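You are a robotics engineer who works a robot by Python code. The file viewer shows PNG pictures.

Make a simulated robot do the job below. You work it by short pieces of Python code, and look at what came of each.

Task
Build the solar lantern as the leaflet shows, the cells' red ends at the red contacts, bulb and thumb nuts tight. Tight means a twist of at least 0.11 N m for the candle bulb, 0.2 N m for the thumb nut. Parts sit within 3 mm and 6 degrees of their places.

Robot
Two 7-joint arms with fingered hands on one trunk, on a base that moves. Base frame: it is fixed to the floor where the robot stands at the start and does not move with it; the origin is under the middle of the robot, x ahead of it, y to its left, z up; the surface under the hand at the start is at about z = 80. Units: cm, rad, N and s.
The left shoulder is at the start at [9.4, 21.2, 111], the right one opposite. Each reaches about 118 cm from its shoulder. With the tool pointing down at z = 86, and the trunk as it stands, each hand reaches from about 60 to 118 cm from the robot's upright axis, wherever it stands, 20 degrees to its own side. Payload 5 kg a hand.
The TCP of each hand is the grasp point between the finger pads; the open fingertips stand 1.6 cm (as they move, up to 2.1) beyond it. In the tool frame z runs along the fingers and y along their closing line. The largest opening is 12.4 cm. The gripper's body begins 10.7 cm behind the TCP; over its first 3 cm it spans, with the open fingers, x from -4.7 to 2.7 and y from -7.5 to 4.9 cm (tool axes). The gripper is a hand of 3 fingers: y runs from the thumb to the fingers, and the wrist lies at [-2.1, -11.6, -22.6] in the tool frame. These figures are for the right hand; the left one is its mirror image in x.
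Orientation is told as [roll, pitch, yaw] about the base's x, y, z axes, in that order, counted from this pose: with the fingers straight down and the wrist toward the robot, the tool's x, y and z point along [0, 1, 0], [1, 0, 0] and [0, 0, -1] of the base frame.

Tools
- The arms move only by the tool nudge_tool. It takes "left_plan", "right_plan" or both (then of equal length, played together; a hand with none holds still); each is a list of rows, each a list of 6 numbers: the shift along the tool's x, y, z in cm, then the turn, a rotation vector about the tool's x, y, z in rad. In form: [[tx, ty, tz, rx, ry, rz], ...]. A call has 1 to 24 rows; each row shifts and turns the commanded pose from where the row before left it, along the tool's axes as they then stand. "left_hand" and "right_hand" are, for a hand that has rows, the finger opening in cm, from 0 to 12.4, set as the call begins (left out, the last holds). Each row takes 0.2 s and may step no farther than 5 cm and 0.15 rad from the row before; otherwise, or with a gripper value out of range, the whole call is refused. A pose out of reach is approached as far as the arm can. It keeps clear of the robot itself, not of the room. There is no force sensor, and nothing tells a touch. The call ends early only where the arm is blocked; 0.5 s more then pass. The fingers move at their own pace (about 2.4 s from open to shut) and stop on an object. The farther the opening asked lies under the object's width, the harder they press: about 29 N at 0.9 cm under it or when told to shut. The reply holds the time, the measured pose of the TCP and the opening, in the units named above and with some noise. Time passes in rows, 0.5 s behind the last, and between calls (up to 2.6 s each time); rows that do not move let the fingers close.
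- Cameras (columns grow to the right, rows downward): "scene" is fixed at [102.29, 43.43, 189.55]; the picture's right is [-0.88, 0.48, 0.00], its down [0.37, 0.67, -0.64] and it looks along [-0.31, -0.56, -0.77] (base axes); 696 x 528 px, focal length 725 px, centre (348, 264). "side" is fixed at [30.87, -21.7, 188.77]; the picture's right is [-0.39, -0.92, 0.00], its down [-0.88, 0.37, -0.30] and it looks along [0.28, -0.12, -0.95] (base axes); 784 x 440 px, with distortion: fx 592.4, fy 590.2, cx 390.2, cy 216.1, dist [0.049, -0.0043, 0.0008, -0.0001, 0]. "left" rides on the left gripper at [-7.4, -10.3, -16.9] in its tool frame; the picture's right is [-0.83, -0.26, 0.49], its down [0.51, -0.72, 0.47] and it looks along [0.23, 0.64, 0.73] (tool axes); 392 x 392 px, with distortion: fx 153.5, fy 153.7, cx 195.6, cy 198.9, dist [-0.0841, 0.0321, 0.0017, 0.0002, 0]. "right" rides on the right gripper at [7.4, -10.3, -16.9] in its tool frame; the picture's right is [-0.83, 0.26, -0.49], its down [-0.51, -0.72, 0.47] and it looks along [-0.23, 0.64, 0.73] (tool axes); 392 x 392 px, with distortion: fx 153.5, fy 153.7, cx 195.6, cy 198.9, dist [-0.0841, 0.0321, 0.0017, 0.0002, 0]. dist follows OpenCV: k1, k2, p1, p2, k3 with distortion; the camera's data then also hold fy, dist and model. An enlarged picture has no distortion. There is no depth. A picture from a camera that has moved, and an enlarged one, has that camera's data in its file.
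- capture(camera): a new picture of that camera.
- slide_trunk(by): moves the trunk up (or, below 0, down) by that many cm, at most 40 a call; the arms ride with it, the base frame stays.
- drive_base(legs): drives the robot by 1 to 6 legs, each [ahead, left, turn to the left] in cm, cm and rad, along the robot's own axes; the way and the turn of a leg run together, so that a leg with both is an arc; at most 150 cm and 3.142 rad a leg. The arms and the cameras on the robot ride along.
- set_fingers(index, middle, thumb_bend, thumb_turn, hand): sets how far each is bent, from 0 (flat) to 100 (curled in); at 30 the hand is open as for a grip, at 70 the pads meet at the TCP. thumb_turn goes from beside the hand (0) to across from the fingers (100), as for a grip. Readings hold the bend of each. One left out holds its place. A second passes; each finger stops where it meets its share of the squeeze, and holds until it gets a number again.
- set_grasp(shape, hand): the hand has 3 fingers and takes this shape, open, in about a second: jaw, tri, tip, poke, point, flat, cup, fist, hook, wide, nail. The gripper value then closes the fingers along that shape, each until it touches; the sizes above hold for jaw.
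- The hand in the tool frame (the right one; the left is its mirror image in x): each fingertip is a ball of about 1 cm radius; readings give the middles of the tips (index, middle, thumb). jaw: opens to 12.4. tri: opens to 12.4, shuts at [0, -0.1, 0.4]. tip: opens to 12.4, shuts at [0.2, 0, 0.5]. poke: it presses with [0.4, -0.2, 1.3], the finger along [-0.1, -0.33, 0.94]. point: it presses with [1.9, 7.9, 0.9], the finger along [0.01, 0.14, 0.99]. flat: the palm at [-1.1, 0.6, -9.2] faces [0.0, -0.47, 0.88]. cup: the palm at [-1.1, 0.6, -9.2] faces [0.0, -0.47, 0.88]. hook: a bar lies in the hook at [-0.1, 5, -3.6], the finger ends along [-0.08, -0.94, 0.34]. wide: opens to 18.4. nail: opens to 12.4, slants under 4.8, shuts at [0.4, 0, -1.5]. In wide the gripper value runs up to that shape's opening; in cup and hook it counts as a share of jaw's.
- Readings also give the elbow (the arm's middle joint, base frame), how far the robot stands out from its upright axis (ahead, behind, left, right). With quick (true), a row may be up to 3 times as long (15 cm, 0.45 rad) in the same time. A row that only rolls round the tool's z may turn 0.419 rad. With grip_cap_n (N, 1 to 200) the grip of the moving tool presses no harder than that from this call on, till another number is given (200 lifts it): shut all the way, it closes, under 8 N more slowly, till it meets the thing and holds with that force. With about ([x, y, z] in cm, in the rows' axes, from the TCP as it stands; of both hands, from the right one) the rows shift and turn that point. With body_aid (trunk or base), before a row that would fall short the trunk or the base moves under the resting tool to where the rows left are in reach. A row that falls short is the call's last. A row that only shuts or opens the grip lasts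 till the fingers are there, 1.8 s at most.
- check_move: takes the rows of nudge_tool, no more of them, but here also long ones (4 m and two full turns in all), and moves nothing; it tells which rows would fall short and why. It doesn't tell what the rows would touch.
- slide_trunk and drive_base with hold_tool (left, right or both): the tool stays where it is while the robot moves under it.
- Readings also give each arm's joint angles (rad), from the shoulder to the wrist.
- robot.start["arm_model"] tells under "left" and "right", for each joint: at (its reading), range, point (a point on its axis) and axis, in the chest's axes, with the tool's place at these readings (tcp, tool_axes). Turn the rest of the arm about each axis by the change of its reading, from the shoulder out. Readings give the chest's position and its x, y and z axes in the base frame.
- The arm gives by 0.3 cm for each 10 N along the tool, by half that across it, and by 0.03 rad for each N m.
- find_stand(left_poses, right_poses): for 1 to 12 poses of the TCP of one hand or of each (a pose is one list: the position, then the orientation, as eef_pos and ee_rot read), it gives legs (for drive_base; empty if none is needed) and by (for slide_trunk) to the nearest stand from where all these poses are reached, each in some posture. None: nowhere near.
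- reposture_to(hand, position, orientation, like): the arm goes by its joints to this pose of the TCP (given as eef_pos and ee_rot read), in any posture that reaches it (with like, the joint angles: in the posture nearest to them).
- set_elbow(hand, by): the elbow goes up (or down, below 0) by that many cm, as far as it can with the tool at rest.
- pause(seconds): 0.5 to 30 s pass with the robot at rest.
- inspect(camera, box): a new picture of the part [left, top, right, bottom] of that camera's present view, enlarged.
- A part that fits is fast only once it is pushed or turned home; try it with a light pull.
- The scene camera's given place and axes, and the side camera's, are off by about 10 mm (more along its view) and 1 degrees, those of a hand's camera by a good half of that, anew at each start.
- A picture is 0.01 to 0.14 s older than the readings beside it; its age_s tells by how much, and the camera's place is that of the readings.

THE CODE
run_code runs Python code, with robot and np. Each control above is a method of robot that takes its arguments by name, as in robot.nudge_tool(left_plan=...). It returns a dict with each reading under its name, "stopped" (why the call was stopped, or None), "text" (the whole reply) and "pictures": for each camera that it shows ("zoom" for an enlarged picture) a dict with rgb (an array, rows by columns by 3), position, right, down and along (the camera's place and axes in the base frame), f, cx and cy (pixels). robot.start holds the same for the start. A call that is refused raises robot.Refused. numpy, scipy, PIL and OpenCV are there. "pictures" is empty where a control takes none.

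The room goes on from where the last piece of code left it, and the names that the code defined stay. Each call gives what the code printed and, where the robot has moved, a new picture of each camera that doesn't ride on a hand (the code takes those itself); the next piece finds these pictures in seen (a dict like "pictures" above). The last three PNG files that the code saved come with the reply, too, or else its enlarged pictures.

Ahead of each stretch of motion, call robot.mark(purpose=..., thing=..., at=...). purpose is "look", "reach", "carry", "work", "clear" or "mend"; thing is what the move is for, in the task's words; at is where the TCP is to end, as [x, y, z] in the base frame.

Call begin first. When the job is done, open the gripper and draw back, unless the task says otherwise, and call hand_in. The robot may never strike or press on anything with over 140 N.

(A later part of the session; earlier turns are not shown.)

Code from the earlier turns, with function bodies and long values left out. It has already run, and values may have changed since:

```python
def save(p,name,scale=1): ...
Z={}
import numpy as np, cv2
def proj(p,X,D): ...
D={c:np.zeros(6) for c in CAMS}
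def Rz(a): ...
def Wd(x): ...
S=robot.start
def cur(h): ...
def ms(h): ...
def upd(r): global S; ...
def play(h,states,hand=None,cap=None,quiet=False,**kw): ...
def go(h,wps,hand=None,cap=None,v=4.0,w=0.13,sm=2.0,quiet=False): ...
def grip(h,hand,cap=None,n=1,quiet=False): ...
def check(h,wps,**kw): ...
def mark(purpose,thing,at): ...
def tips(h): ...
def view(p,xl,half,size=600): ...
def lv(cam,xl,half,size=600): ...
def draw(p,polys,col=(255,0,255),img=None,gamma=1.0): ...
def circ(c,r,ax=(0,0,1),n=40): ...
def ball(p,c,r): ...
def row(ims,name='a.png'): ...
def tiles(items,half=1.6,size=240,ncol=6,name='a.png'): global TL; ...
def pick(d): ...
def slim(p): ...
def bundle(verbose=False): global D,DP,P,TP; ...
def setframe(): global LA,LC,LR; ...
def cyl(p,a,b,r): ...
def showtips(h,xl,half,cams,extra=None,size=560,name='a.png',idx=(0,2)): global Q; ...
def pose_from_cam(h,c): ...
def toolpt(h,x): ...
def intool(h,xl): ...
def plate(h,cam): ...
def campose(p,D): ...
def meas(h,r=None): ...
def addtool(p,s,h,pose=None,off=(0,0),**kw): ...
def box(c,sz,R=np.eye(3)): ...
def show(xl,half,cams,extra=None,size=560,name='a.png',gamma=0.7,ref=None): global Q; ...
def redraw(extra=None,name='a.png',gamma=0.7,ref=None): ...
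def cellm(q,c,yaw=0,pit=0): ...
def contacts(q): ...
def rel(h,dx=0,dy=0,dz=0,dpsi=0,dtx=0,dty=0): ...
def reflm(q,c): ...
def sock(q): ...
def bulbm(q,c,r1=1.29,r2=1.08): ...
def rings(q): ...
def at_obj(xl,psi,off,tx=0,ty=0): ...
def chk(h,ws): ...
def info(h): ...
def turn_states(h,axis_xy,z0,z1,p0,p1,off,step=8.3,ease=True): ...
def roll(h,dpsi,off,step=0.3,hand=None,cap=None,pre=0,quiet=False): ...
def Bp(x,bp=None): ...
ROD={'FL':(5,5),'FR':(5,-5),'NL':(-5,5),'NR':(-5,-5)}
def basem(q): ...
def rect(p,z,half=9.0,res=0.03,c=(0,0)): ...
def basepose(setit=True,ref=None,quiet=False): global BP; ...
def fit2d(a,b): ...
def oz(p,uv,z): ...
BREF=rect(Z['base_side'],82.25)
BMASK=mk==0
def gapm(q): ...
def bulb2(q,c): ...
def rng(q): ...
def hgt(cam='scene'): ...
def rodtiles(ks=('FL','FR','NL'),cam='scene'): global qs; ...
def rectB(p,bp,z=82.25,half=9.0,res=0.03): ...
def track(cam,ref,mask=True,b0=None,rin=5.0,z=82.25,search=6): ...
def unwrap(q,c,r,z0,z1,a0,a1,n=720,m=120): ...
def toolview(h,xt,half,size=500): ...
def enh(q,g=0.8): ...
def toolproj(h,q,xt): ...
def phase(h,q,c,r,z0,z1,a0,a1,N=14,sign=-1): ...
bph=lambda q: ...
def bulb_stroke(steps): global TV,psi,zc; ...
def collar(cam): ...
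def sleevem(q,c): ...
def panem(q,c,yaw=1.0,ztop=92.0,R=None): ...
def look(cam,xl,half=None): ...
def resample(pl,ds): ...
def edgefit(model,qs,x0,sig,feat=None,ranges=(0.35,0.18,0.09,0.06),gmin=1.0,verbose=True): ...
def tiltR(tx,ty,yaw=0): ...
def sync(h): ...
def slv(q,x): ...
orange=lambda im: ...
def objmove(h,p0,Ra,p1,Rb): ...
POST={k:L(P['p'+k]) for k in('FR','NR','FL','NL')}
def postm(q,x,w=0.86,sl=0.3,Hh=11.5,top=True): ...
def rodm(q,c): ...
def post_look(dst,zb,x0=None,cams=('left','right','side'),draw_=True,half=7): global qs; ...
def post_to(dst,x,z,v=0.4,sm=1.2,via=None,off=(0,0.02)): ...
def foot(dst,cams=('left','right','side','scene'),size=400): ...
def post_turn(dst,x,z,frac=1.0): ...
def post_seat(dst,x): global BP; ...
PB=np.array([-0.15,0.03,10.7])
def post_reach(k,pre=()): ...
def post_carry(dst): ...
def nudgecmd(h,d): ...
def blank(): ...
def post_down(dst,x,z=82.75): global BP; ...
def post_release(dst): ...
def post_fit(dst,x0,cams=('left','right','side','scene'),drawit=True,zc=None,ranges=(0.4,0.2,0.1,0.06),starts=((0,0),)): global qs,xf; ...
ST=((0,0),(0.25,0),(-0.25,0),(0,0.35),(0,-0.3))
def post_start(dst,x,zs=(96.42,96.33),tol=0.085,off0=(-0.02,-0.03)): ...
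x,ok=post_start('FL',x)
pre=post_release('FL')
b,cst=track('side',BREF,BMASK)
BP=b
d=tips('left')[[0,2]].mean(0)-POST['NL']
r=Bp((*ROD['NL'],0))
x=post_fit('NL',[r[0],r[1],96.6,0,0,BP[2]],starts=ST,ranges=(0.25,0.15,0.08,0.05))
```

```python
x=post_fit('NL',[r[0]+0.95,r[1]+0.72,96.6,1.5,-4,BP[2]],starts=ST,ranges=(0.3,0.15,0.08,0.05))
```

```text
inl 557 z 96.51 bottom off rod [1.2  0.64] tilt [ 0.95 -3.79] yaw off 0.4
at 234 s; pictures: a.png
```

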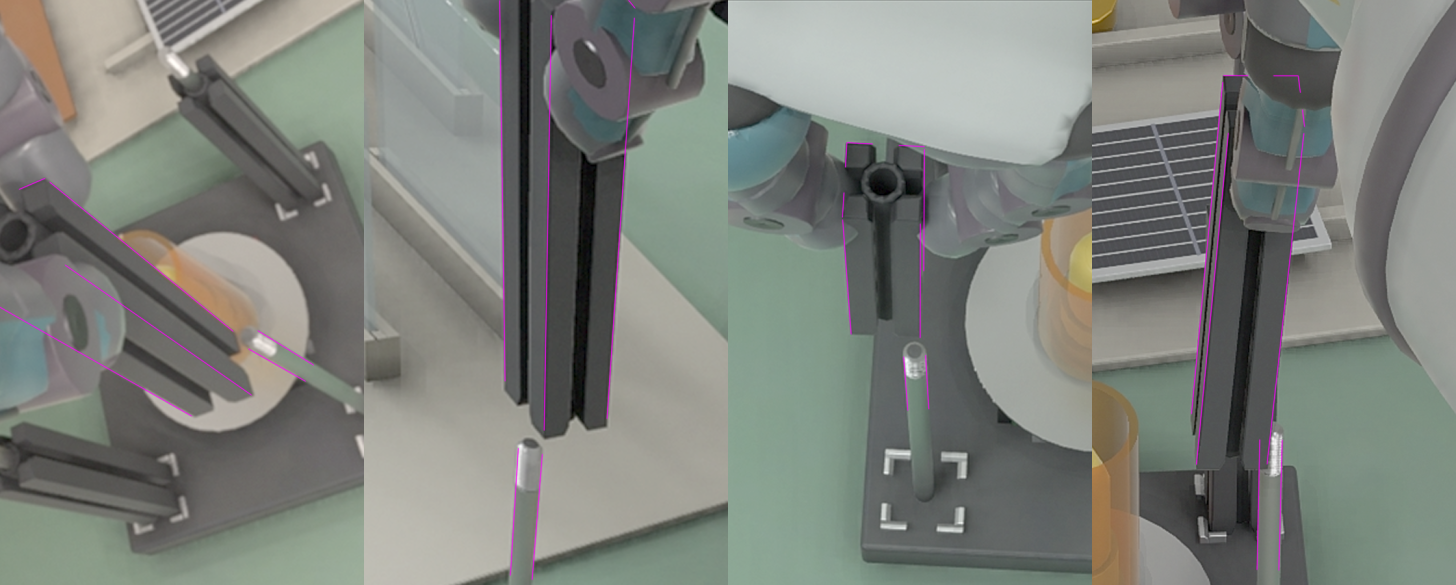

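```python
x,ok=post_start('NL',x,zs=(96.55,96.42,96.35))
if ok and abs(x[2]-94.8)<0.25 and np.linalg.norm(x[:2]-Bp((*ROD['NL'],0))[:2])<0.15:
    x=post_down('NL',x); foot('NL',('left','right','side'),340)
elif ok: post_fit('NL',x)
```

```text
left t 235.3 at [ -4.45   4.22 107.18 -91.08  -0.66   3.86] err [ 0.05 -0.   -0.01 -0.24  0.26  0.07] w 1.09 bend [68.0, 100.0, 64.0, 100.0] stop None
 inl 536 z 96.48 bottom off rod [ 0.02 -0.11] tilt [ 0.04 -0.47] yaw off -0.6
left t 236.0 at [ -4.46   4.36 107.24 -91.07  -0.73   3.89] err [ 0.    0.03  0.1  -0.24  0.2  -0.24] w 1.09 bend [68.0, 100.0, 64.0, 100.0] stop None
 inl 545 z 96.44 bottom off rod [0.02 0.05] tilt [ 0.07 -0.44] yaw off -0.5
left t 237.3 at [ -4.44   4.29 105.58 -91.08  -0.77   3.9 ] err [ 0.05  0.01  0.09 -0.25  0.16 -0.23] w 1.09 bend [68.0, 100.0, 64.0, 100.0] stop None
 inl 512 z 94.85 bottom off rod [-0.03  0.03] tilt [-0.03 -0.36] yaw off -0.6
(array([ 0.314, -0.774, -5.565]), np.float64(0.29))
left t 240.3 at [ -4.55   4.34  93.38 -90.48  -0.8    4.33] err [-0.11  0.07 -0.01 -0.14  0.13  0.2 ] w 1.12 bend [67.0, 100.0, 64.0, 100.0] stop None
base [ 0.31  -0.784 -5.632] 0.34
 inl 316 z 82.7 bottom off rod [-0.1  -0.02] tilt [0.2 0.3] yaw off -0.2
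at 240 s; pictures: scene, side, a.png
```

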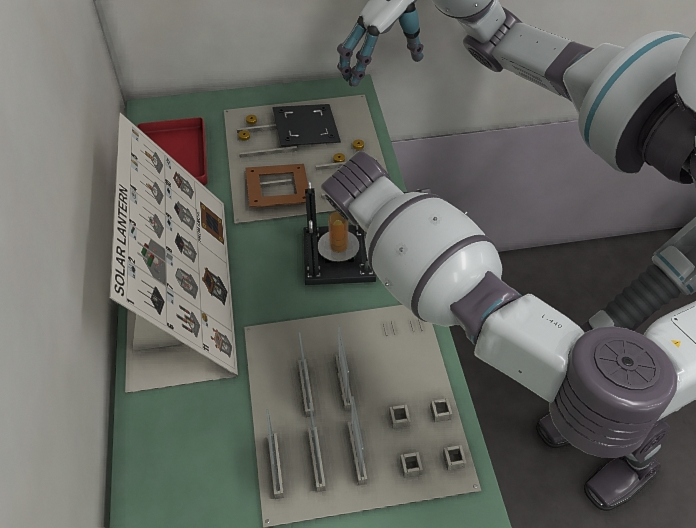

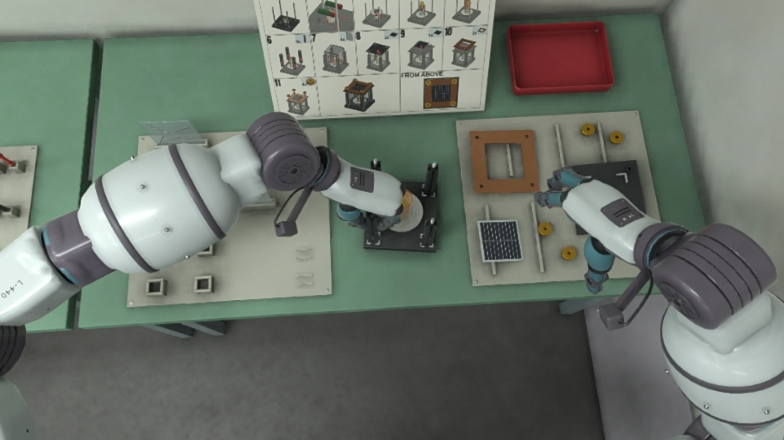

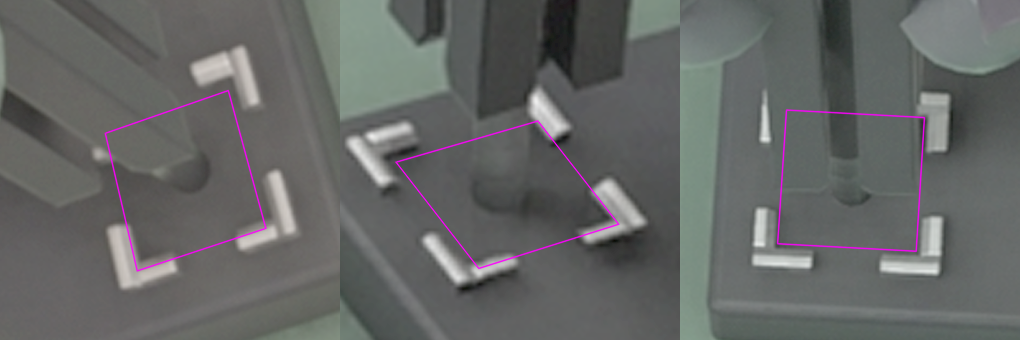

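```python
BP=np.array([0.315,-0.775,-5.56]); r=Bp((*ROD['NL'],0)); print(S['left_fingertips'])
x=post_fit('NL',[r[0],r[1],84.6,0,0,BP[2]],ranges=(0.3,0.15,0.08,0.05))
```

```text
[[-0.33, 1.21, 0.53], [1.29, -0.34, -7.13], [0.09, -2.11, 0.32]]
 inl 309 z 84.61 bottom off rod [-0.09 -0.04] tilt [0.11 0.38] yaw off 0.1
at 240 s; pictures: a.png
```

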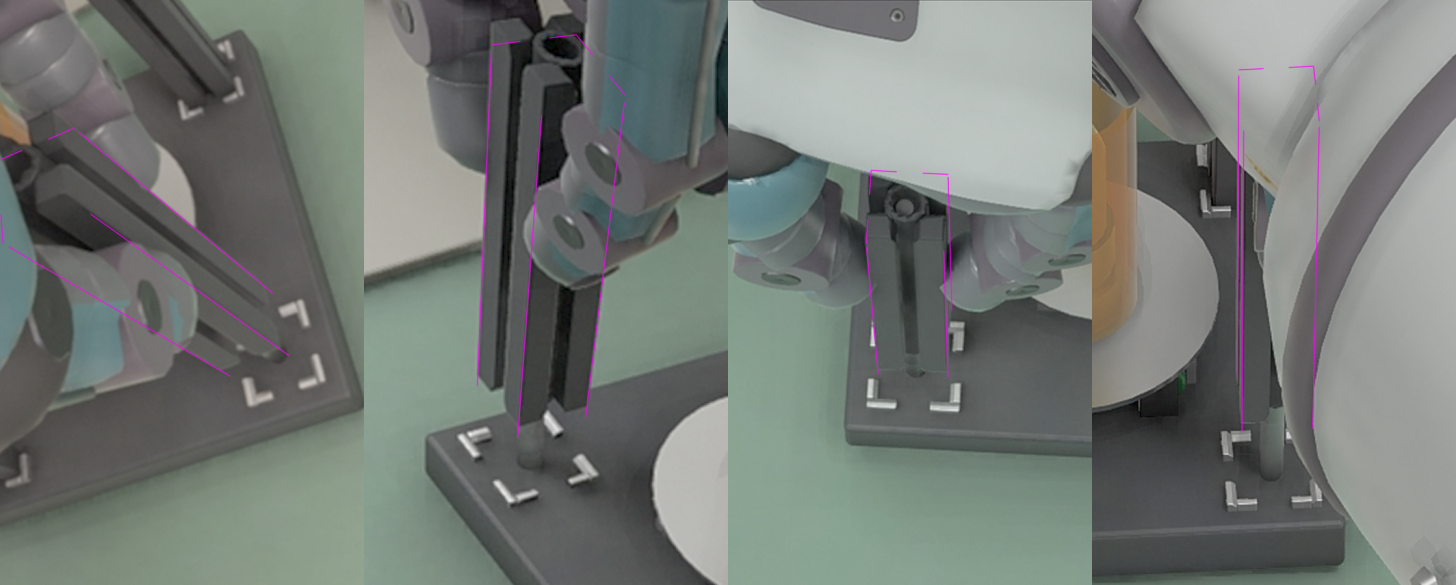

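```python
c=Bp((-5,5,96.4)); show(c,1.5,['side','right','left'],size=450,gamma=0.55,extra=lambda q:[circ(Bp((-5,5,96.25)),0.19)])
print(ms('left')-cur('left'))
```

```text
[-0.11   0.07  -0.013 -0.135  0.127  0.204]
at 240 s; pictures: a.png
```

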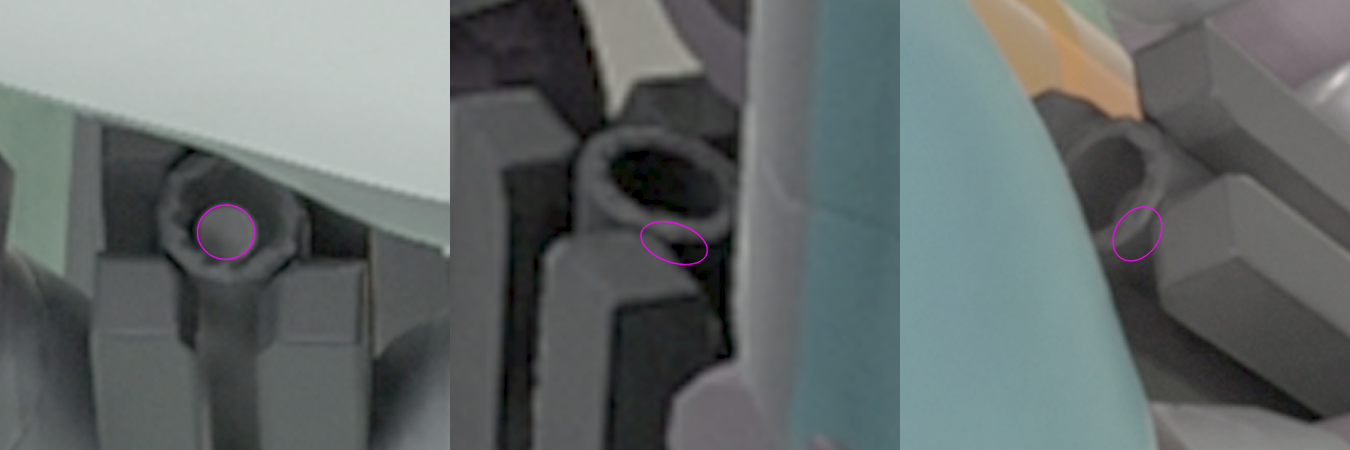

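```python
go('left',[rel('left',0.08,0.13,0),rel('left',0.08,0.13,-1.2)],v=[0.15,0.4],sm=1)
print(S['left_fingertips'])
r=Bp((*ROD['NL'],0)); x=post_fit('NL',[r[0],r[1],83.85,0,0,BP[2]],cams=('right','side'),ranges=(0.3,0.15,0.08,0.05))
```

```text
left t 241.8 at [ -4.45   4.36  92.21 -90.45  -0.76   4.29] err [-0.08 -0.05  0.01 -0.11  0.17  0.16] w 0.92 bend [67.0, 100.0, 65.0, 100.0] stop None
[[-0.21, 1.24, 0.41], [1.29, -0.34, -7.13], [-0.11, -1.98, 0.37]]
 inl 176 z 83.66 bottom off rod [-0.08 -0.09] tilt [-0.33  0.34] yaw off 0.8
at 242 s; pictures: scene, side, a.png
```

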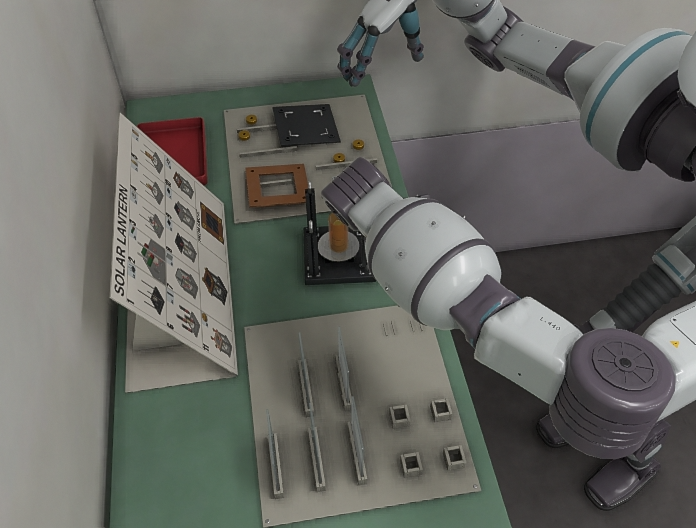

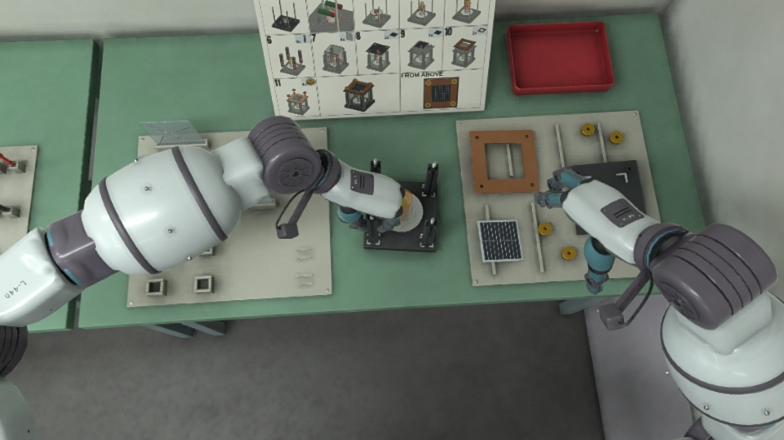

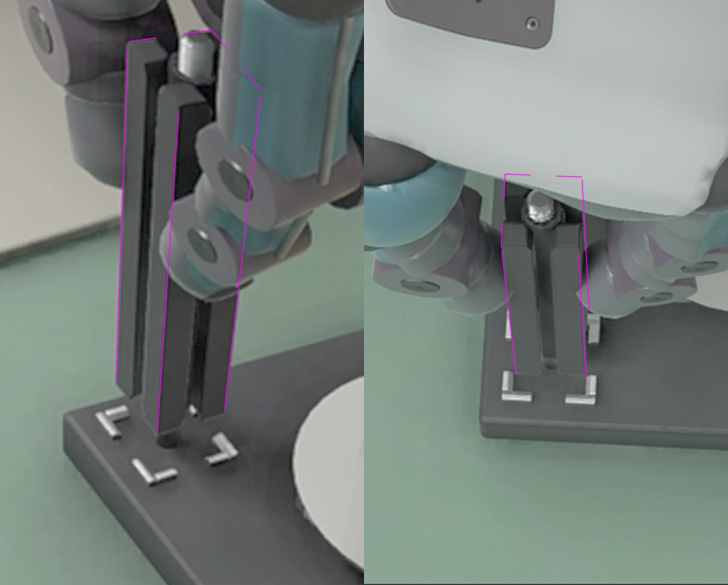

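```python
go('left',[rel('left',0.02,0.03,-1.65)],v=0.35,sm=1)
b,cst=track('side',BREF,BMASK); print(b,cst)
x=post_fit('NL',[r[0],r[1],82.15,0,0,BP[2]],cams=('right','side'),ranges=(0.2,0.12,0.06),drawit=False); foot('NL',('left','right','side'),340)
```

```text
left t 243.2 at [ -4.52   4.48  90.55 -90.46  -0.79   4.3 ] err [-0.18  0.04  0.   -0.12  0.14  0.17] w 0.91 bend [66.0, 100.0, 65.0, 100.0] stop None
[ 0.315 -0.792 -5.588] 0.33
 inl 180 z 81.72 bottom off rod [0.01 0.09] tilt [0.15 0.17] yaw off 0.9
at 243 s; pictures: scene, side, a.png
```

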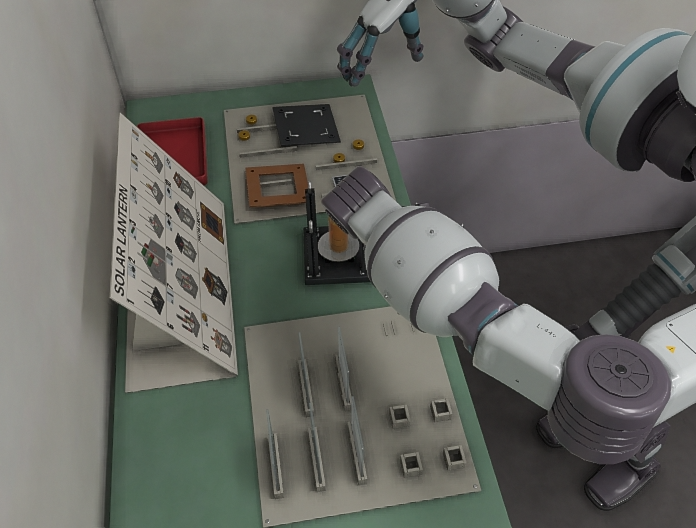

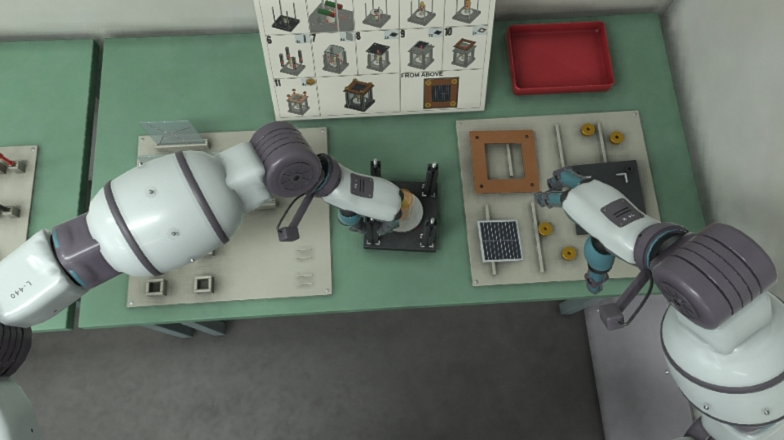

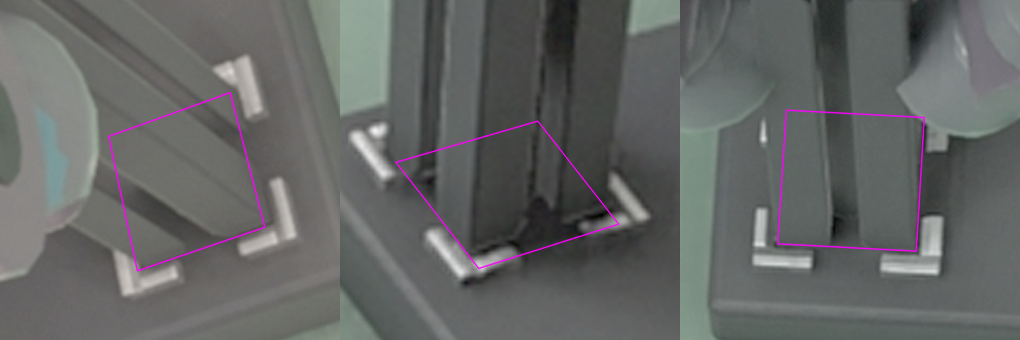

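```python
go('left',[rel('left',0.03,0,-0.25)],v=0.3,sm=1)
mark('clear','corner post',(-4.5,4.4,100))
play('left',[rel('left',0,0,0.1)],hand=3.2,quiet=True)
c=cur('left'); go('left',[(c[0],c[1],99,c[3],0,2),(-2,13,103,-55)],v=[3,4],sm=2)
Z['panesRs']=look('scene',(6.8,28,86),9); Z['panesLs']=look('scene',(6.8,41,86),9)
def panem(q,x,Wp=8.7,Hp=11.4,th=0.3):
    return box(np.array(x[:3])+tiltR(*x[3:6])[:,2]*Hp/2,(th,Wp,Hp),tiltR(*x[3:6]))
PAN={'NR':[3.6,27.95,80.6,0,0,1],'FR':[10.1,28.05,80.6,0,0,1],'NL':[3.35,41.15,80.6,0,0,1],'ML':[9.87,41.25,80.6,0,0,1]}
ims=[]
for ks,cs in((('NR','FR'),('panesR','panesRs')),(('NL','ML'),('panesL','panesLs'))):
    c=np.mean([PAN[k][:3] for k in ks],0)+[0,0,5.5]
    ims.append(np.concatenate([draw(q,sum([panem(q,PAN[k]) for k in ks],[]),gamma=.8)[:,sl_] for q,sl_ in[(view(Z[cs[0]],c,8,760),slice(0,760)),(view(Z[cs[1]],c,8,760),slice(130,630))]],1))
save(ims[0],'a.png'); save(ims[1],'b.png')
```

```text
left t 244.1 at [ -4.3    4.42  90.32 -90.5   -0.77   4.29] err [ 0.02 -0.01  0.03 -0.16  0.16  0.16] w 0.91 bend [66.0, 100.0, 65.0, 100.0] stop None
left t 247.2 at [ -2.09  13.06 103.02 -55.31  -0.18  -0.12] err [-0.09  0.06  0.02 -0.31 -0.18 -0.12] w 3.35 bend [59.0, 93.0, 59.0, 100.0] stop None
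at 247 s; pictures: scene, side, a.png, b.png
```

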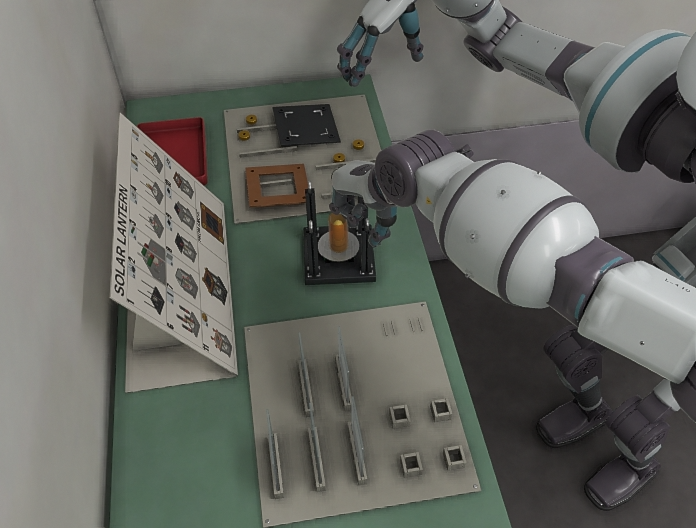

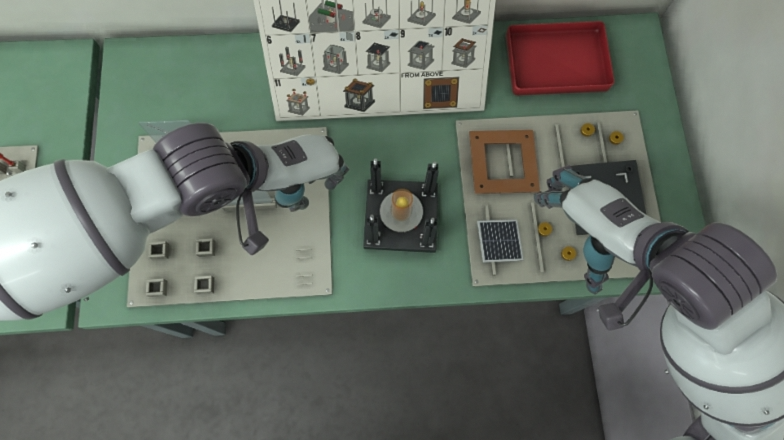

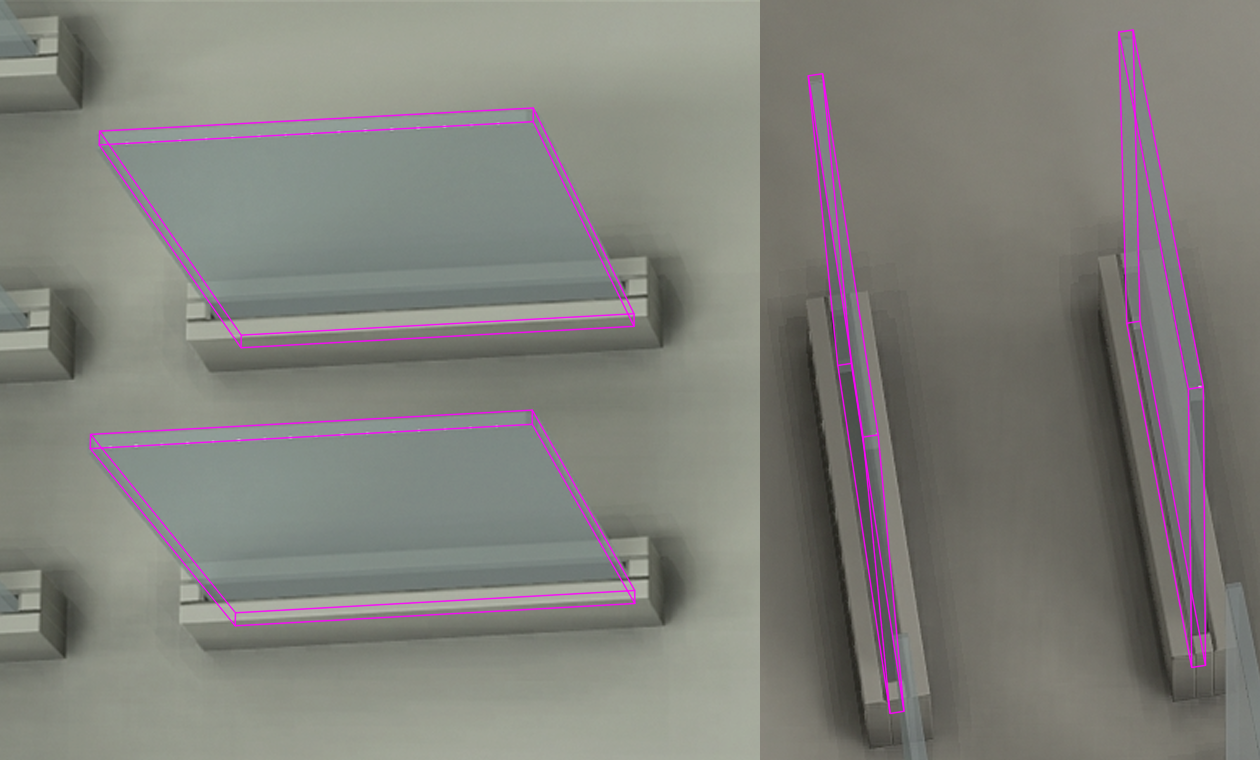

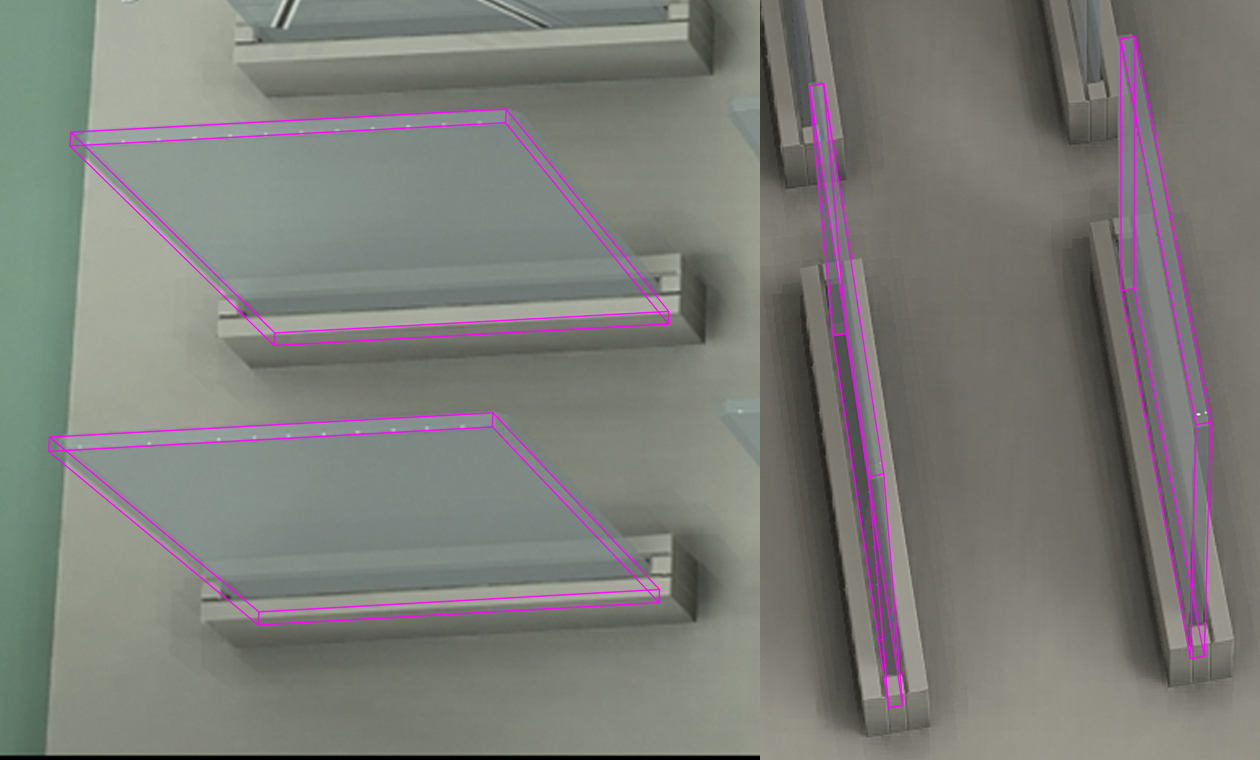

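```python
from scipy.spatial import ConvexHull
HULL={}
def hull_edges(q,V,trim=0.3,key=0):
    k=(id(q['rgb']),key)
    if k not in HULL:
        hv=ConvexHull(proj(q,Wd(V),D)).vertices; HULL[k]=[(a,b) for a,b in zip(hv,np.roll(hv,-1)) if np.linalg.norm(V[a]-V[b])>2]
    out=[]
    for a,b in HULL[k]:
        u=(V[b]-V[a])/np.linalg.norm(V[b]-V[a]); out.append(np.array([V[a]+trim*u,V[b]-trim*u]))
    return out
SG=np.array([[a,b,c] for a in(-1,1) for b in(-1,1) for c in(0,1)],float)
def paneV(x,Wp=8.85,Hp=11.35,th=0.3): return np.array(x[:3])+(SG*[th/2,Wp/2,Hp])@tiltR(*x[3:6]).T
blue=lambda im:np.stack([(im[...,2]-im[...,0])*2.0,(im[...,1]-im[...,0])*1.0,im.mean(2)*0.5],-1)
for k,cs in(('NR',('panesR','panesRs')),('FR',('panesR','panesRs')),('NL',('panesL','panesLs')),('ML',('panesL','panesLs'))):
    x0=np.array(PAN[k],float); x0[1]+=0.05 if 'R' in k else -0.15
    qs=[view(Z[c],x0[:3]+[0,0,5.5],8,900) for c in cs]; HULL.clear()
    def mdl(q,x):
        e=hull_edges(q,paneV([x[0],x[1],80.55,0,x[2],x[3]],x[4],x[5])); o=[]
        for a,b in e:
            if a[2]<82 and b[2]<82: continue
            if a[2]<82: a=a+(b-a)*0.3
            if b[2]<82: b=b+(a-b)*0.3
            o.append(np.array([a,b]))
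        return o
    x=edgefit(mdl,qs,[x0[0],x0[1],0,1,8.85,11.4],[.3,.3,2,2,.2,.2],blue,ranges=(0.15,0.08,0.05),gmin=0.4); PAN[k]=np.array([x[0],x[1],80.55,0,x[2],x[3]])
b,cst=track('side',BREF,BMASK); print(b,cst); BP=b
for k in ROD:
    r=Bp((*ROD[k],0)); post_fit(k,[r[0],r[1],82.15,0,0,BP[2]],cams=('right','side','scene'),ranges=(0.15,0.1,0.05),drawit=False)
show(Bp((0,0,89)),9,['side','right'],size=750,gamma=0.6)
```

```text
fit [ 3.58 27.97  0.04  0.96  8.86 11.42] inl 185 / 186
fit [10.09 28.08  0.05  0.96  8.86 11.41] inl 183 / 185
fit [ 3.36 40.97  0.08  0.97  8.86 11.44] inl 186 / 186
fit [ 9.88 41.08  0.05  0.95  8.86 11.43] inl 182 / 186
[ 0.327 -0.761 -5.407] 0.21
 inl 353 z 82.06 bottom off rod [-0.05 -0.01] tilt [0.03 0.05] yaw off 1.3
 inl 366 z 82.01 bottom off rod [-0.05 -0.06] tilt [0.01 0.16] yaw off 0.7
 inl 395 z 82.02 bottom off rod [-0. -0.] tilt [0.1  0.04] yaw off -0.3
 inl 287 z 82.01 bottom off rod [-0.05 -0.  ] tilt [0.06 0.24] yaw off 3.0
at 247 s; pictures: a.png
```

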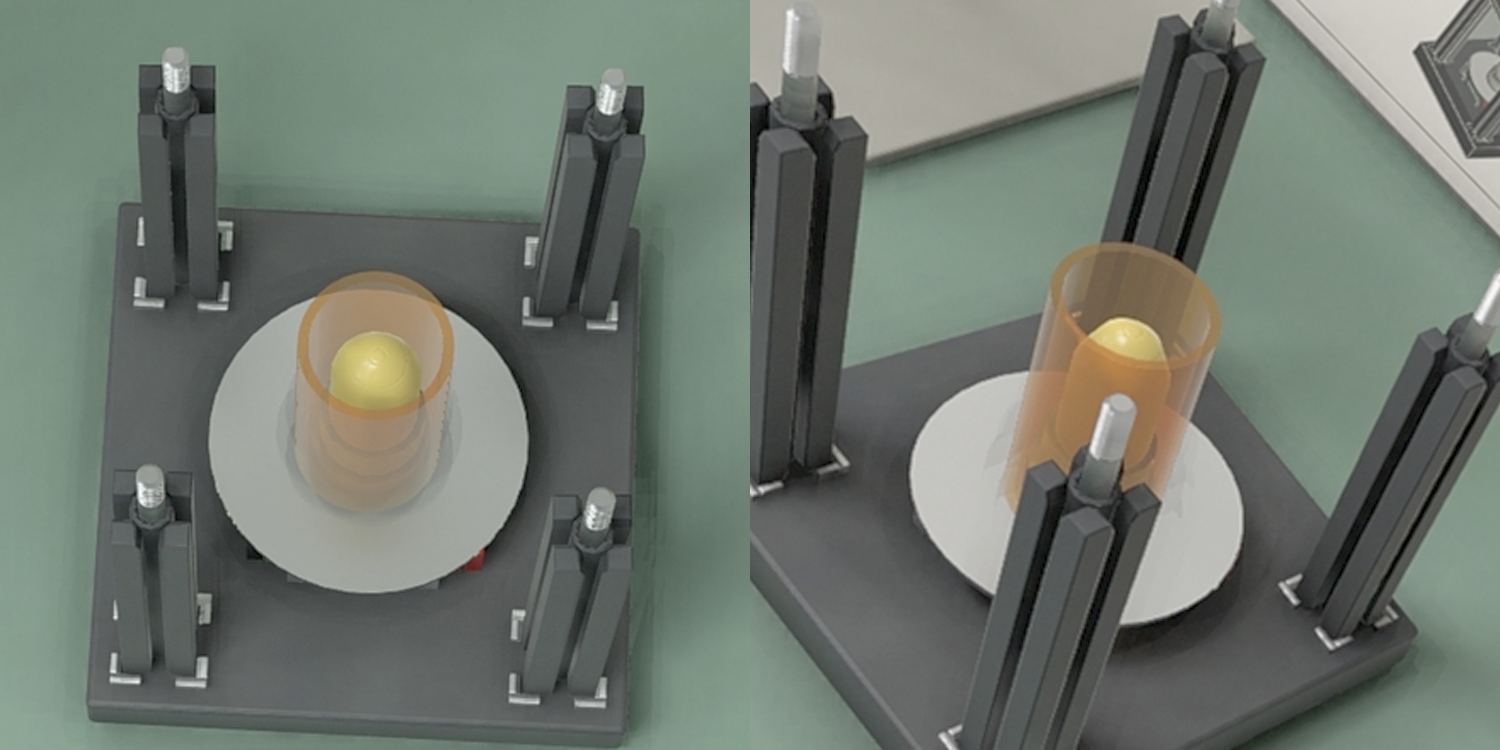

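```python
QO=np.array([0,0.05,0.45])
def pane_reach(k,pre=(),psi=1.2):
    x=PAN[k]; g=at_obj((x[0]-0.03,x[1],90.45),psi,QO)
    mark('reach','pane',g)
    go('left',list(pre)+[g+[-0.3,-2,9,0,0,0],g+[0,0,5.5,0,0,0],g+[0,0,2.5,0,0,0],g],hand=2.2,v=[4]*len(pre)+[4,3,2,1.2],sm=2.5)
    t=tips('left'); d=(t[:2].mean(0)+t[2])/2-[x[0],x[1],90.45]; print('tips centre off',d.round(2)); return d
mark('reach','pane',(PAN['NR'][0],PAN['NR'][1],90.9))
upd(robot.set_grasp(shape='tri',hand='left'))
d=pane_reach('NR')
x=PAN['NR']; show((x[0],x[1],91),4,['left','scene','right'],extra=lambda q:panem(q,x,8.86,11.42)+[ball(q,t,.9) for t in tips('left')],size=450)
```

```text
left t 251.5 at [ 3.63 27.94 90.93  0.87  0.    0.21] err [ 0.12 -0.02  0.03 -0.33  0.    0.21] w 2.07 bend [63.0, 63.0, 64.0, 100.0] stop None
tips centre off [0.01 0.01 0.  ]
at 252 s; pictures: scene, side, a.png
```

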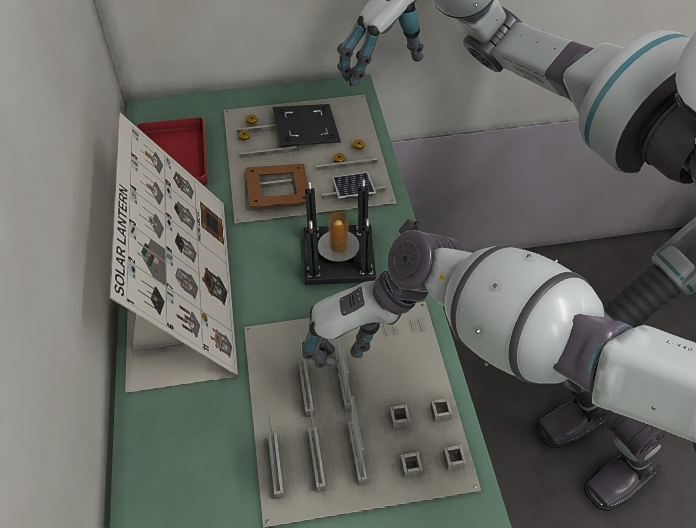

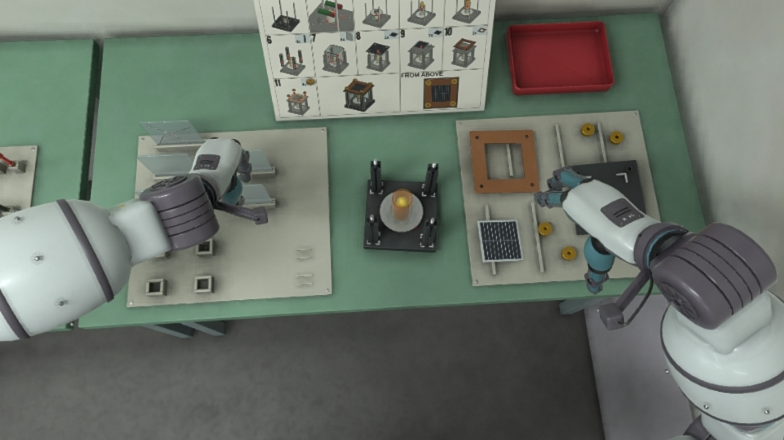

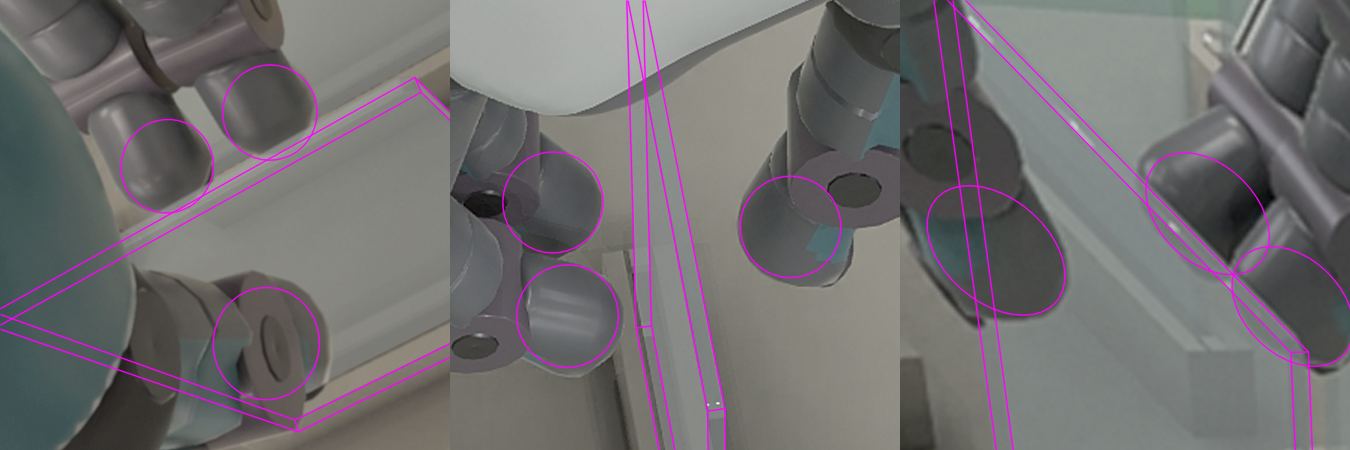

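```python
QB=np.array([0,0.05,10.37])
SLOT={'far':((5,0),0),'near':((-5,0),0),'left':((0,5),-90),'right':((0,-5),-90)}
def slotpose(dst,z):
    c,a=SLOT[dst]; p=Bp((*c,z)); return np.array([p[0],p[1],z,0,0,BP[2]+a])
def pane_carry(dst,via):
    grip('left',0,cap=8); print(S['left_fingertips'])
    sp=slotpose(dst,96.9); t=at_obj(sp[:3],sp[5],QB); c=cur('left')
    mark('carry','pane',t-[0,0,14.7,0,0,0])
    w=[c+[0,0,3.5,0,0,0]]+[np.r_[v,0,0] for v in via]+[t+[0,1,1.0,0,0,0],t]
    go('left',w,v=[1.3]+[3.5]*len(via)+[3.5,1.2],sm=2.5)
def pane_fit(dst,x0,cams=('left','right','side','scene'),drawit=True,ranges=(0.3,0.15,0.08,0.05),starts=((0,0),),half=8):
    global qs,xf
    x0=np.array(x0,float); qs=[lv(c,x0[:3]+[0,0,5],half,900) for c in cams]; hc=[c for c in cams if c in('left','right')]
    a,b_=[Bp((*k,0)) for k in ROD.values() if np.hypot(k[0]-SLOT[dst][0][0],k[1]-SLOT[dst][0][1])<5.1]
    def model(q,x):
        out=hull_edges(q,paneV(x[:6],8.86,11.42))
        if q['cam'] in hc:
            for r in(a,b_): out+=cyl(q,r+[0,0,96.05],r+[0,0,94.2],0.285)[2:]*2
            i=6+2*hc.index(q['cam']); R=LR.T@campose(q,D)[1]; out=[np.array(o)+R[:,0]*x[i]+R[:,1]*x[i+1] for o in out]
        return out
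    best=None; n=Rz(np.radians(x0[5]))
    for sn,sw in starts:
        xx=np.array(list(x0)+[-0.08,-0.06]*len(hc),float); d=n@[sn,sw,0]; xx[:2]+=d[:2]; xx[3]+=np.degrees(d[1]/10); xx[4]-=np.degrees(d[0]/10); HULL.clear()
        try: xx=edgefit(model,qs,xx,[.4,.4,.3,2,2,2]+[.04,.04]*len(hc),blue,gmin=0.35,ranges=ranges,verbose=False)
        except Exception as e: print(e); continue
        if best is None or edgefit.inl>best[0]: best=(edgefit.inl,xx,dict(HULL))
    xf=best[1]; HULL.clear(); HULL.update(best[2]); sp=slotpose(dst,xf[2]); n=Rz(np.radians(sp[5]))
    print(' inl',best[0],'z',xf[2].round(2),'off (thick,wide)',((xf[:3]-sp[:3])@n)[:2].round(2),'lean (thick,wide)',np.degrees(tiltR(xf[3],xf[4])[:,2]@n)[:2].round(2),'yaw off',round(xf[5]-sp[5],2))
    if drawit: row([cv2.resize(draw(q,model(q,xf),gamma=.7)[:,90:810],None,fx=.65,fy=.65,interpolation=cv2.INTER_AREA) for q in qs])
    return xf[:6]
pane_carry('far',[(4,24,103,0),(4.6,14,108.6,-2)])
PST=((0,0),(0.4,0),(-0.4,0),(0.8,0),(-0.8,0))
x=pane_fit('far',slotpose('far',96.9),starts=PST)
```

```text
left t 252.8 at [ 3.64 27.97 90.94  0.87 -0.    0.2 ] err [ 0.14  0.    0.04 -0.33 -0.    0.2 ] w 0.0 bend [69.0, 70.0, 70.0, 100.0] stop None
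[[-1.26, 0.96, 0.54], [1.22, 0.99, 0.46], [-0.07, -0.87, 0.45]]
left t 256.5 at [  5.25  -1.24 107.26  -5.93   0.02  -0.04] err [-0.   -0.02 -0.01 -0.52  0.02 -0.04] w 0.0 bend [70.0, 70.0, 70.0, 100.0] stop None
 inl 572 z 96.87 off (thick,wide) [-0.2  -0.12] lean (thick,wide) [1.6  1.28] yaw off -1.06
at 257 s; pictures: scene, side, a.png
```

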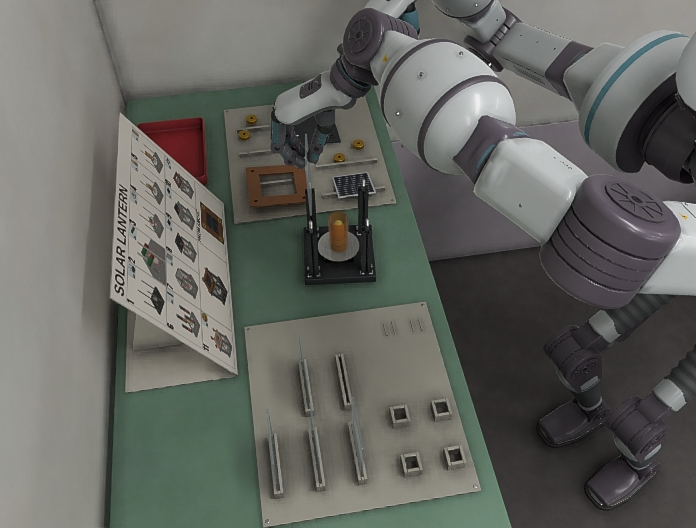

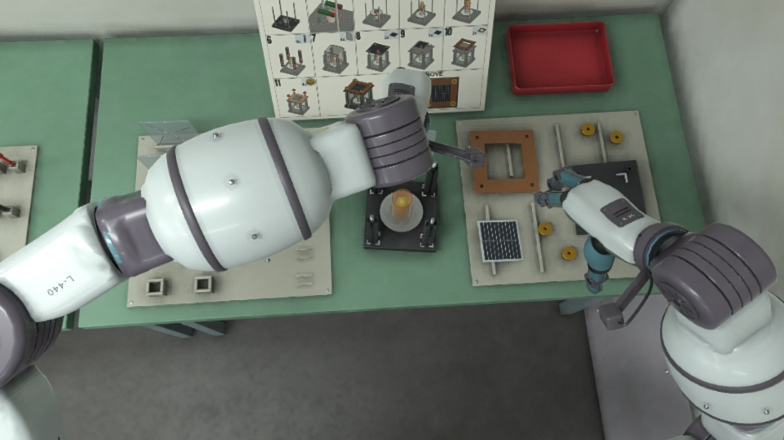

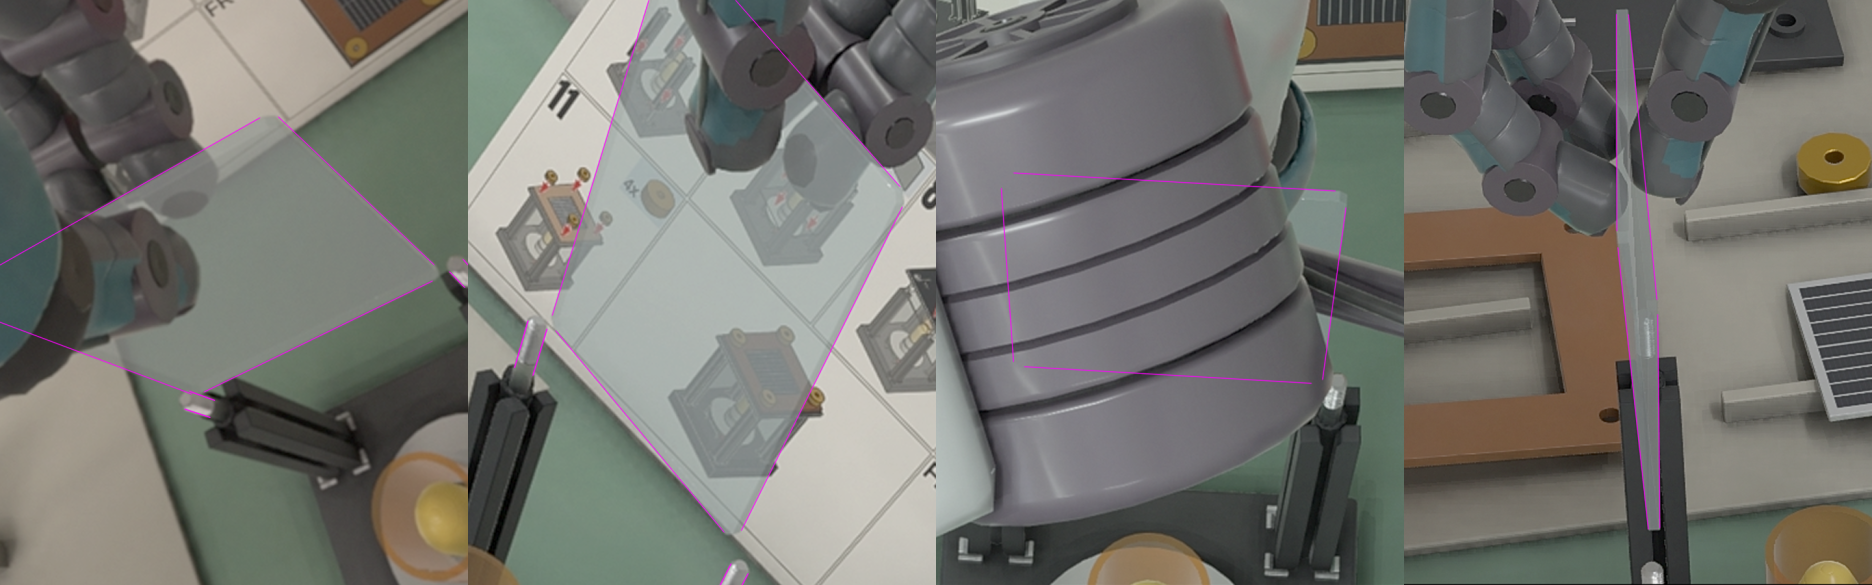

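```python
def pane_to(dst,x,zs,v=0.6,gain=1.0,sm=1.2):
    sp=slotpose(dst,zs[-1]); Ra=tiltR(x[3]*gain,x[4]*gain,sp[5]+(x[5]-sp[5])*gain)
    go('left',[objmove('left',x[:3],Ra,(sp[0],sp[1],z),Rz(np.radians(sp[5]))) for z in zs],v=v,sm=sm); return sp
sp=pane_to('far',x,[96.5,93.9],v=[0.5,0.9]); x=pane_fit('far',sp,starts=((0,0),(.2,0),(-.2,0)),ranges=(0.2,0.1,0.06))
```

```text
left t 257.9 at [  5.19  -1.26 104.32  -4.94   1.23  -1.73] err [ 0.03  0.07  0.02 -0.59  0.08 -0.04] w 0.0 bend [70.0, 70.0, 70.0, 100.0] stop None
 inl 584 z 93.82 off (thick,wide) [ 0.02 -0.06] lean (thick,wide) [ 0.14 -0.07] yaw off -0.06
at 258 s; pictures: scene, side, a.png
```

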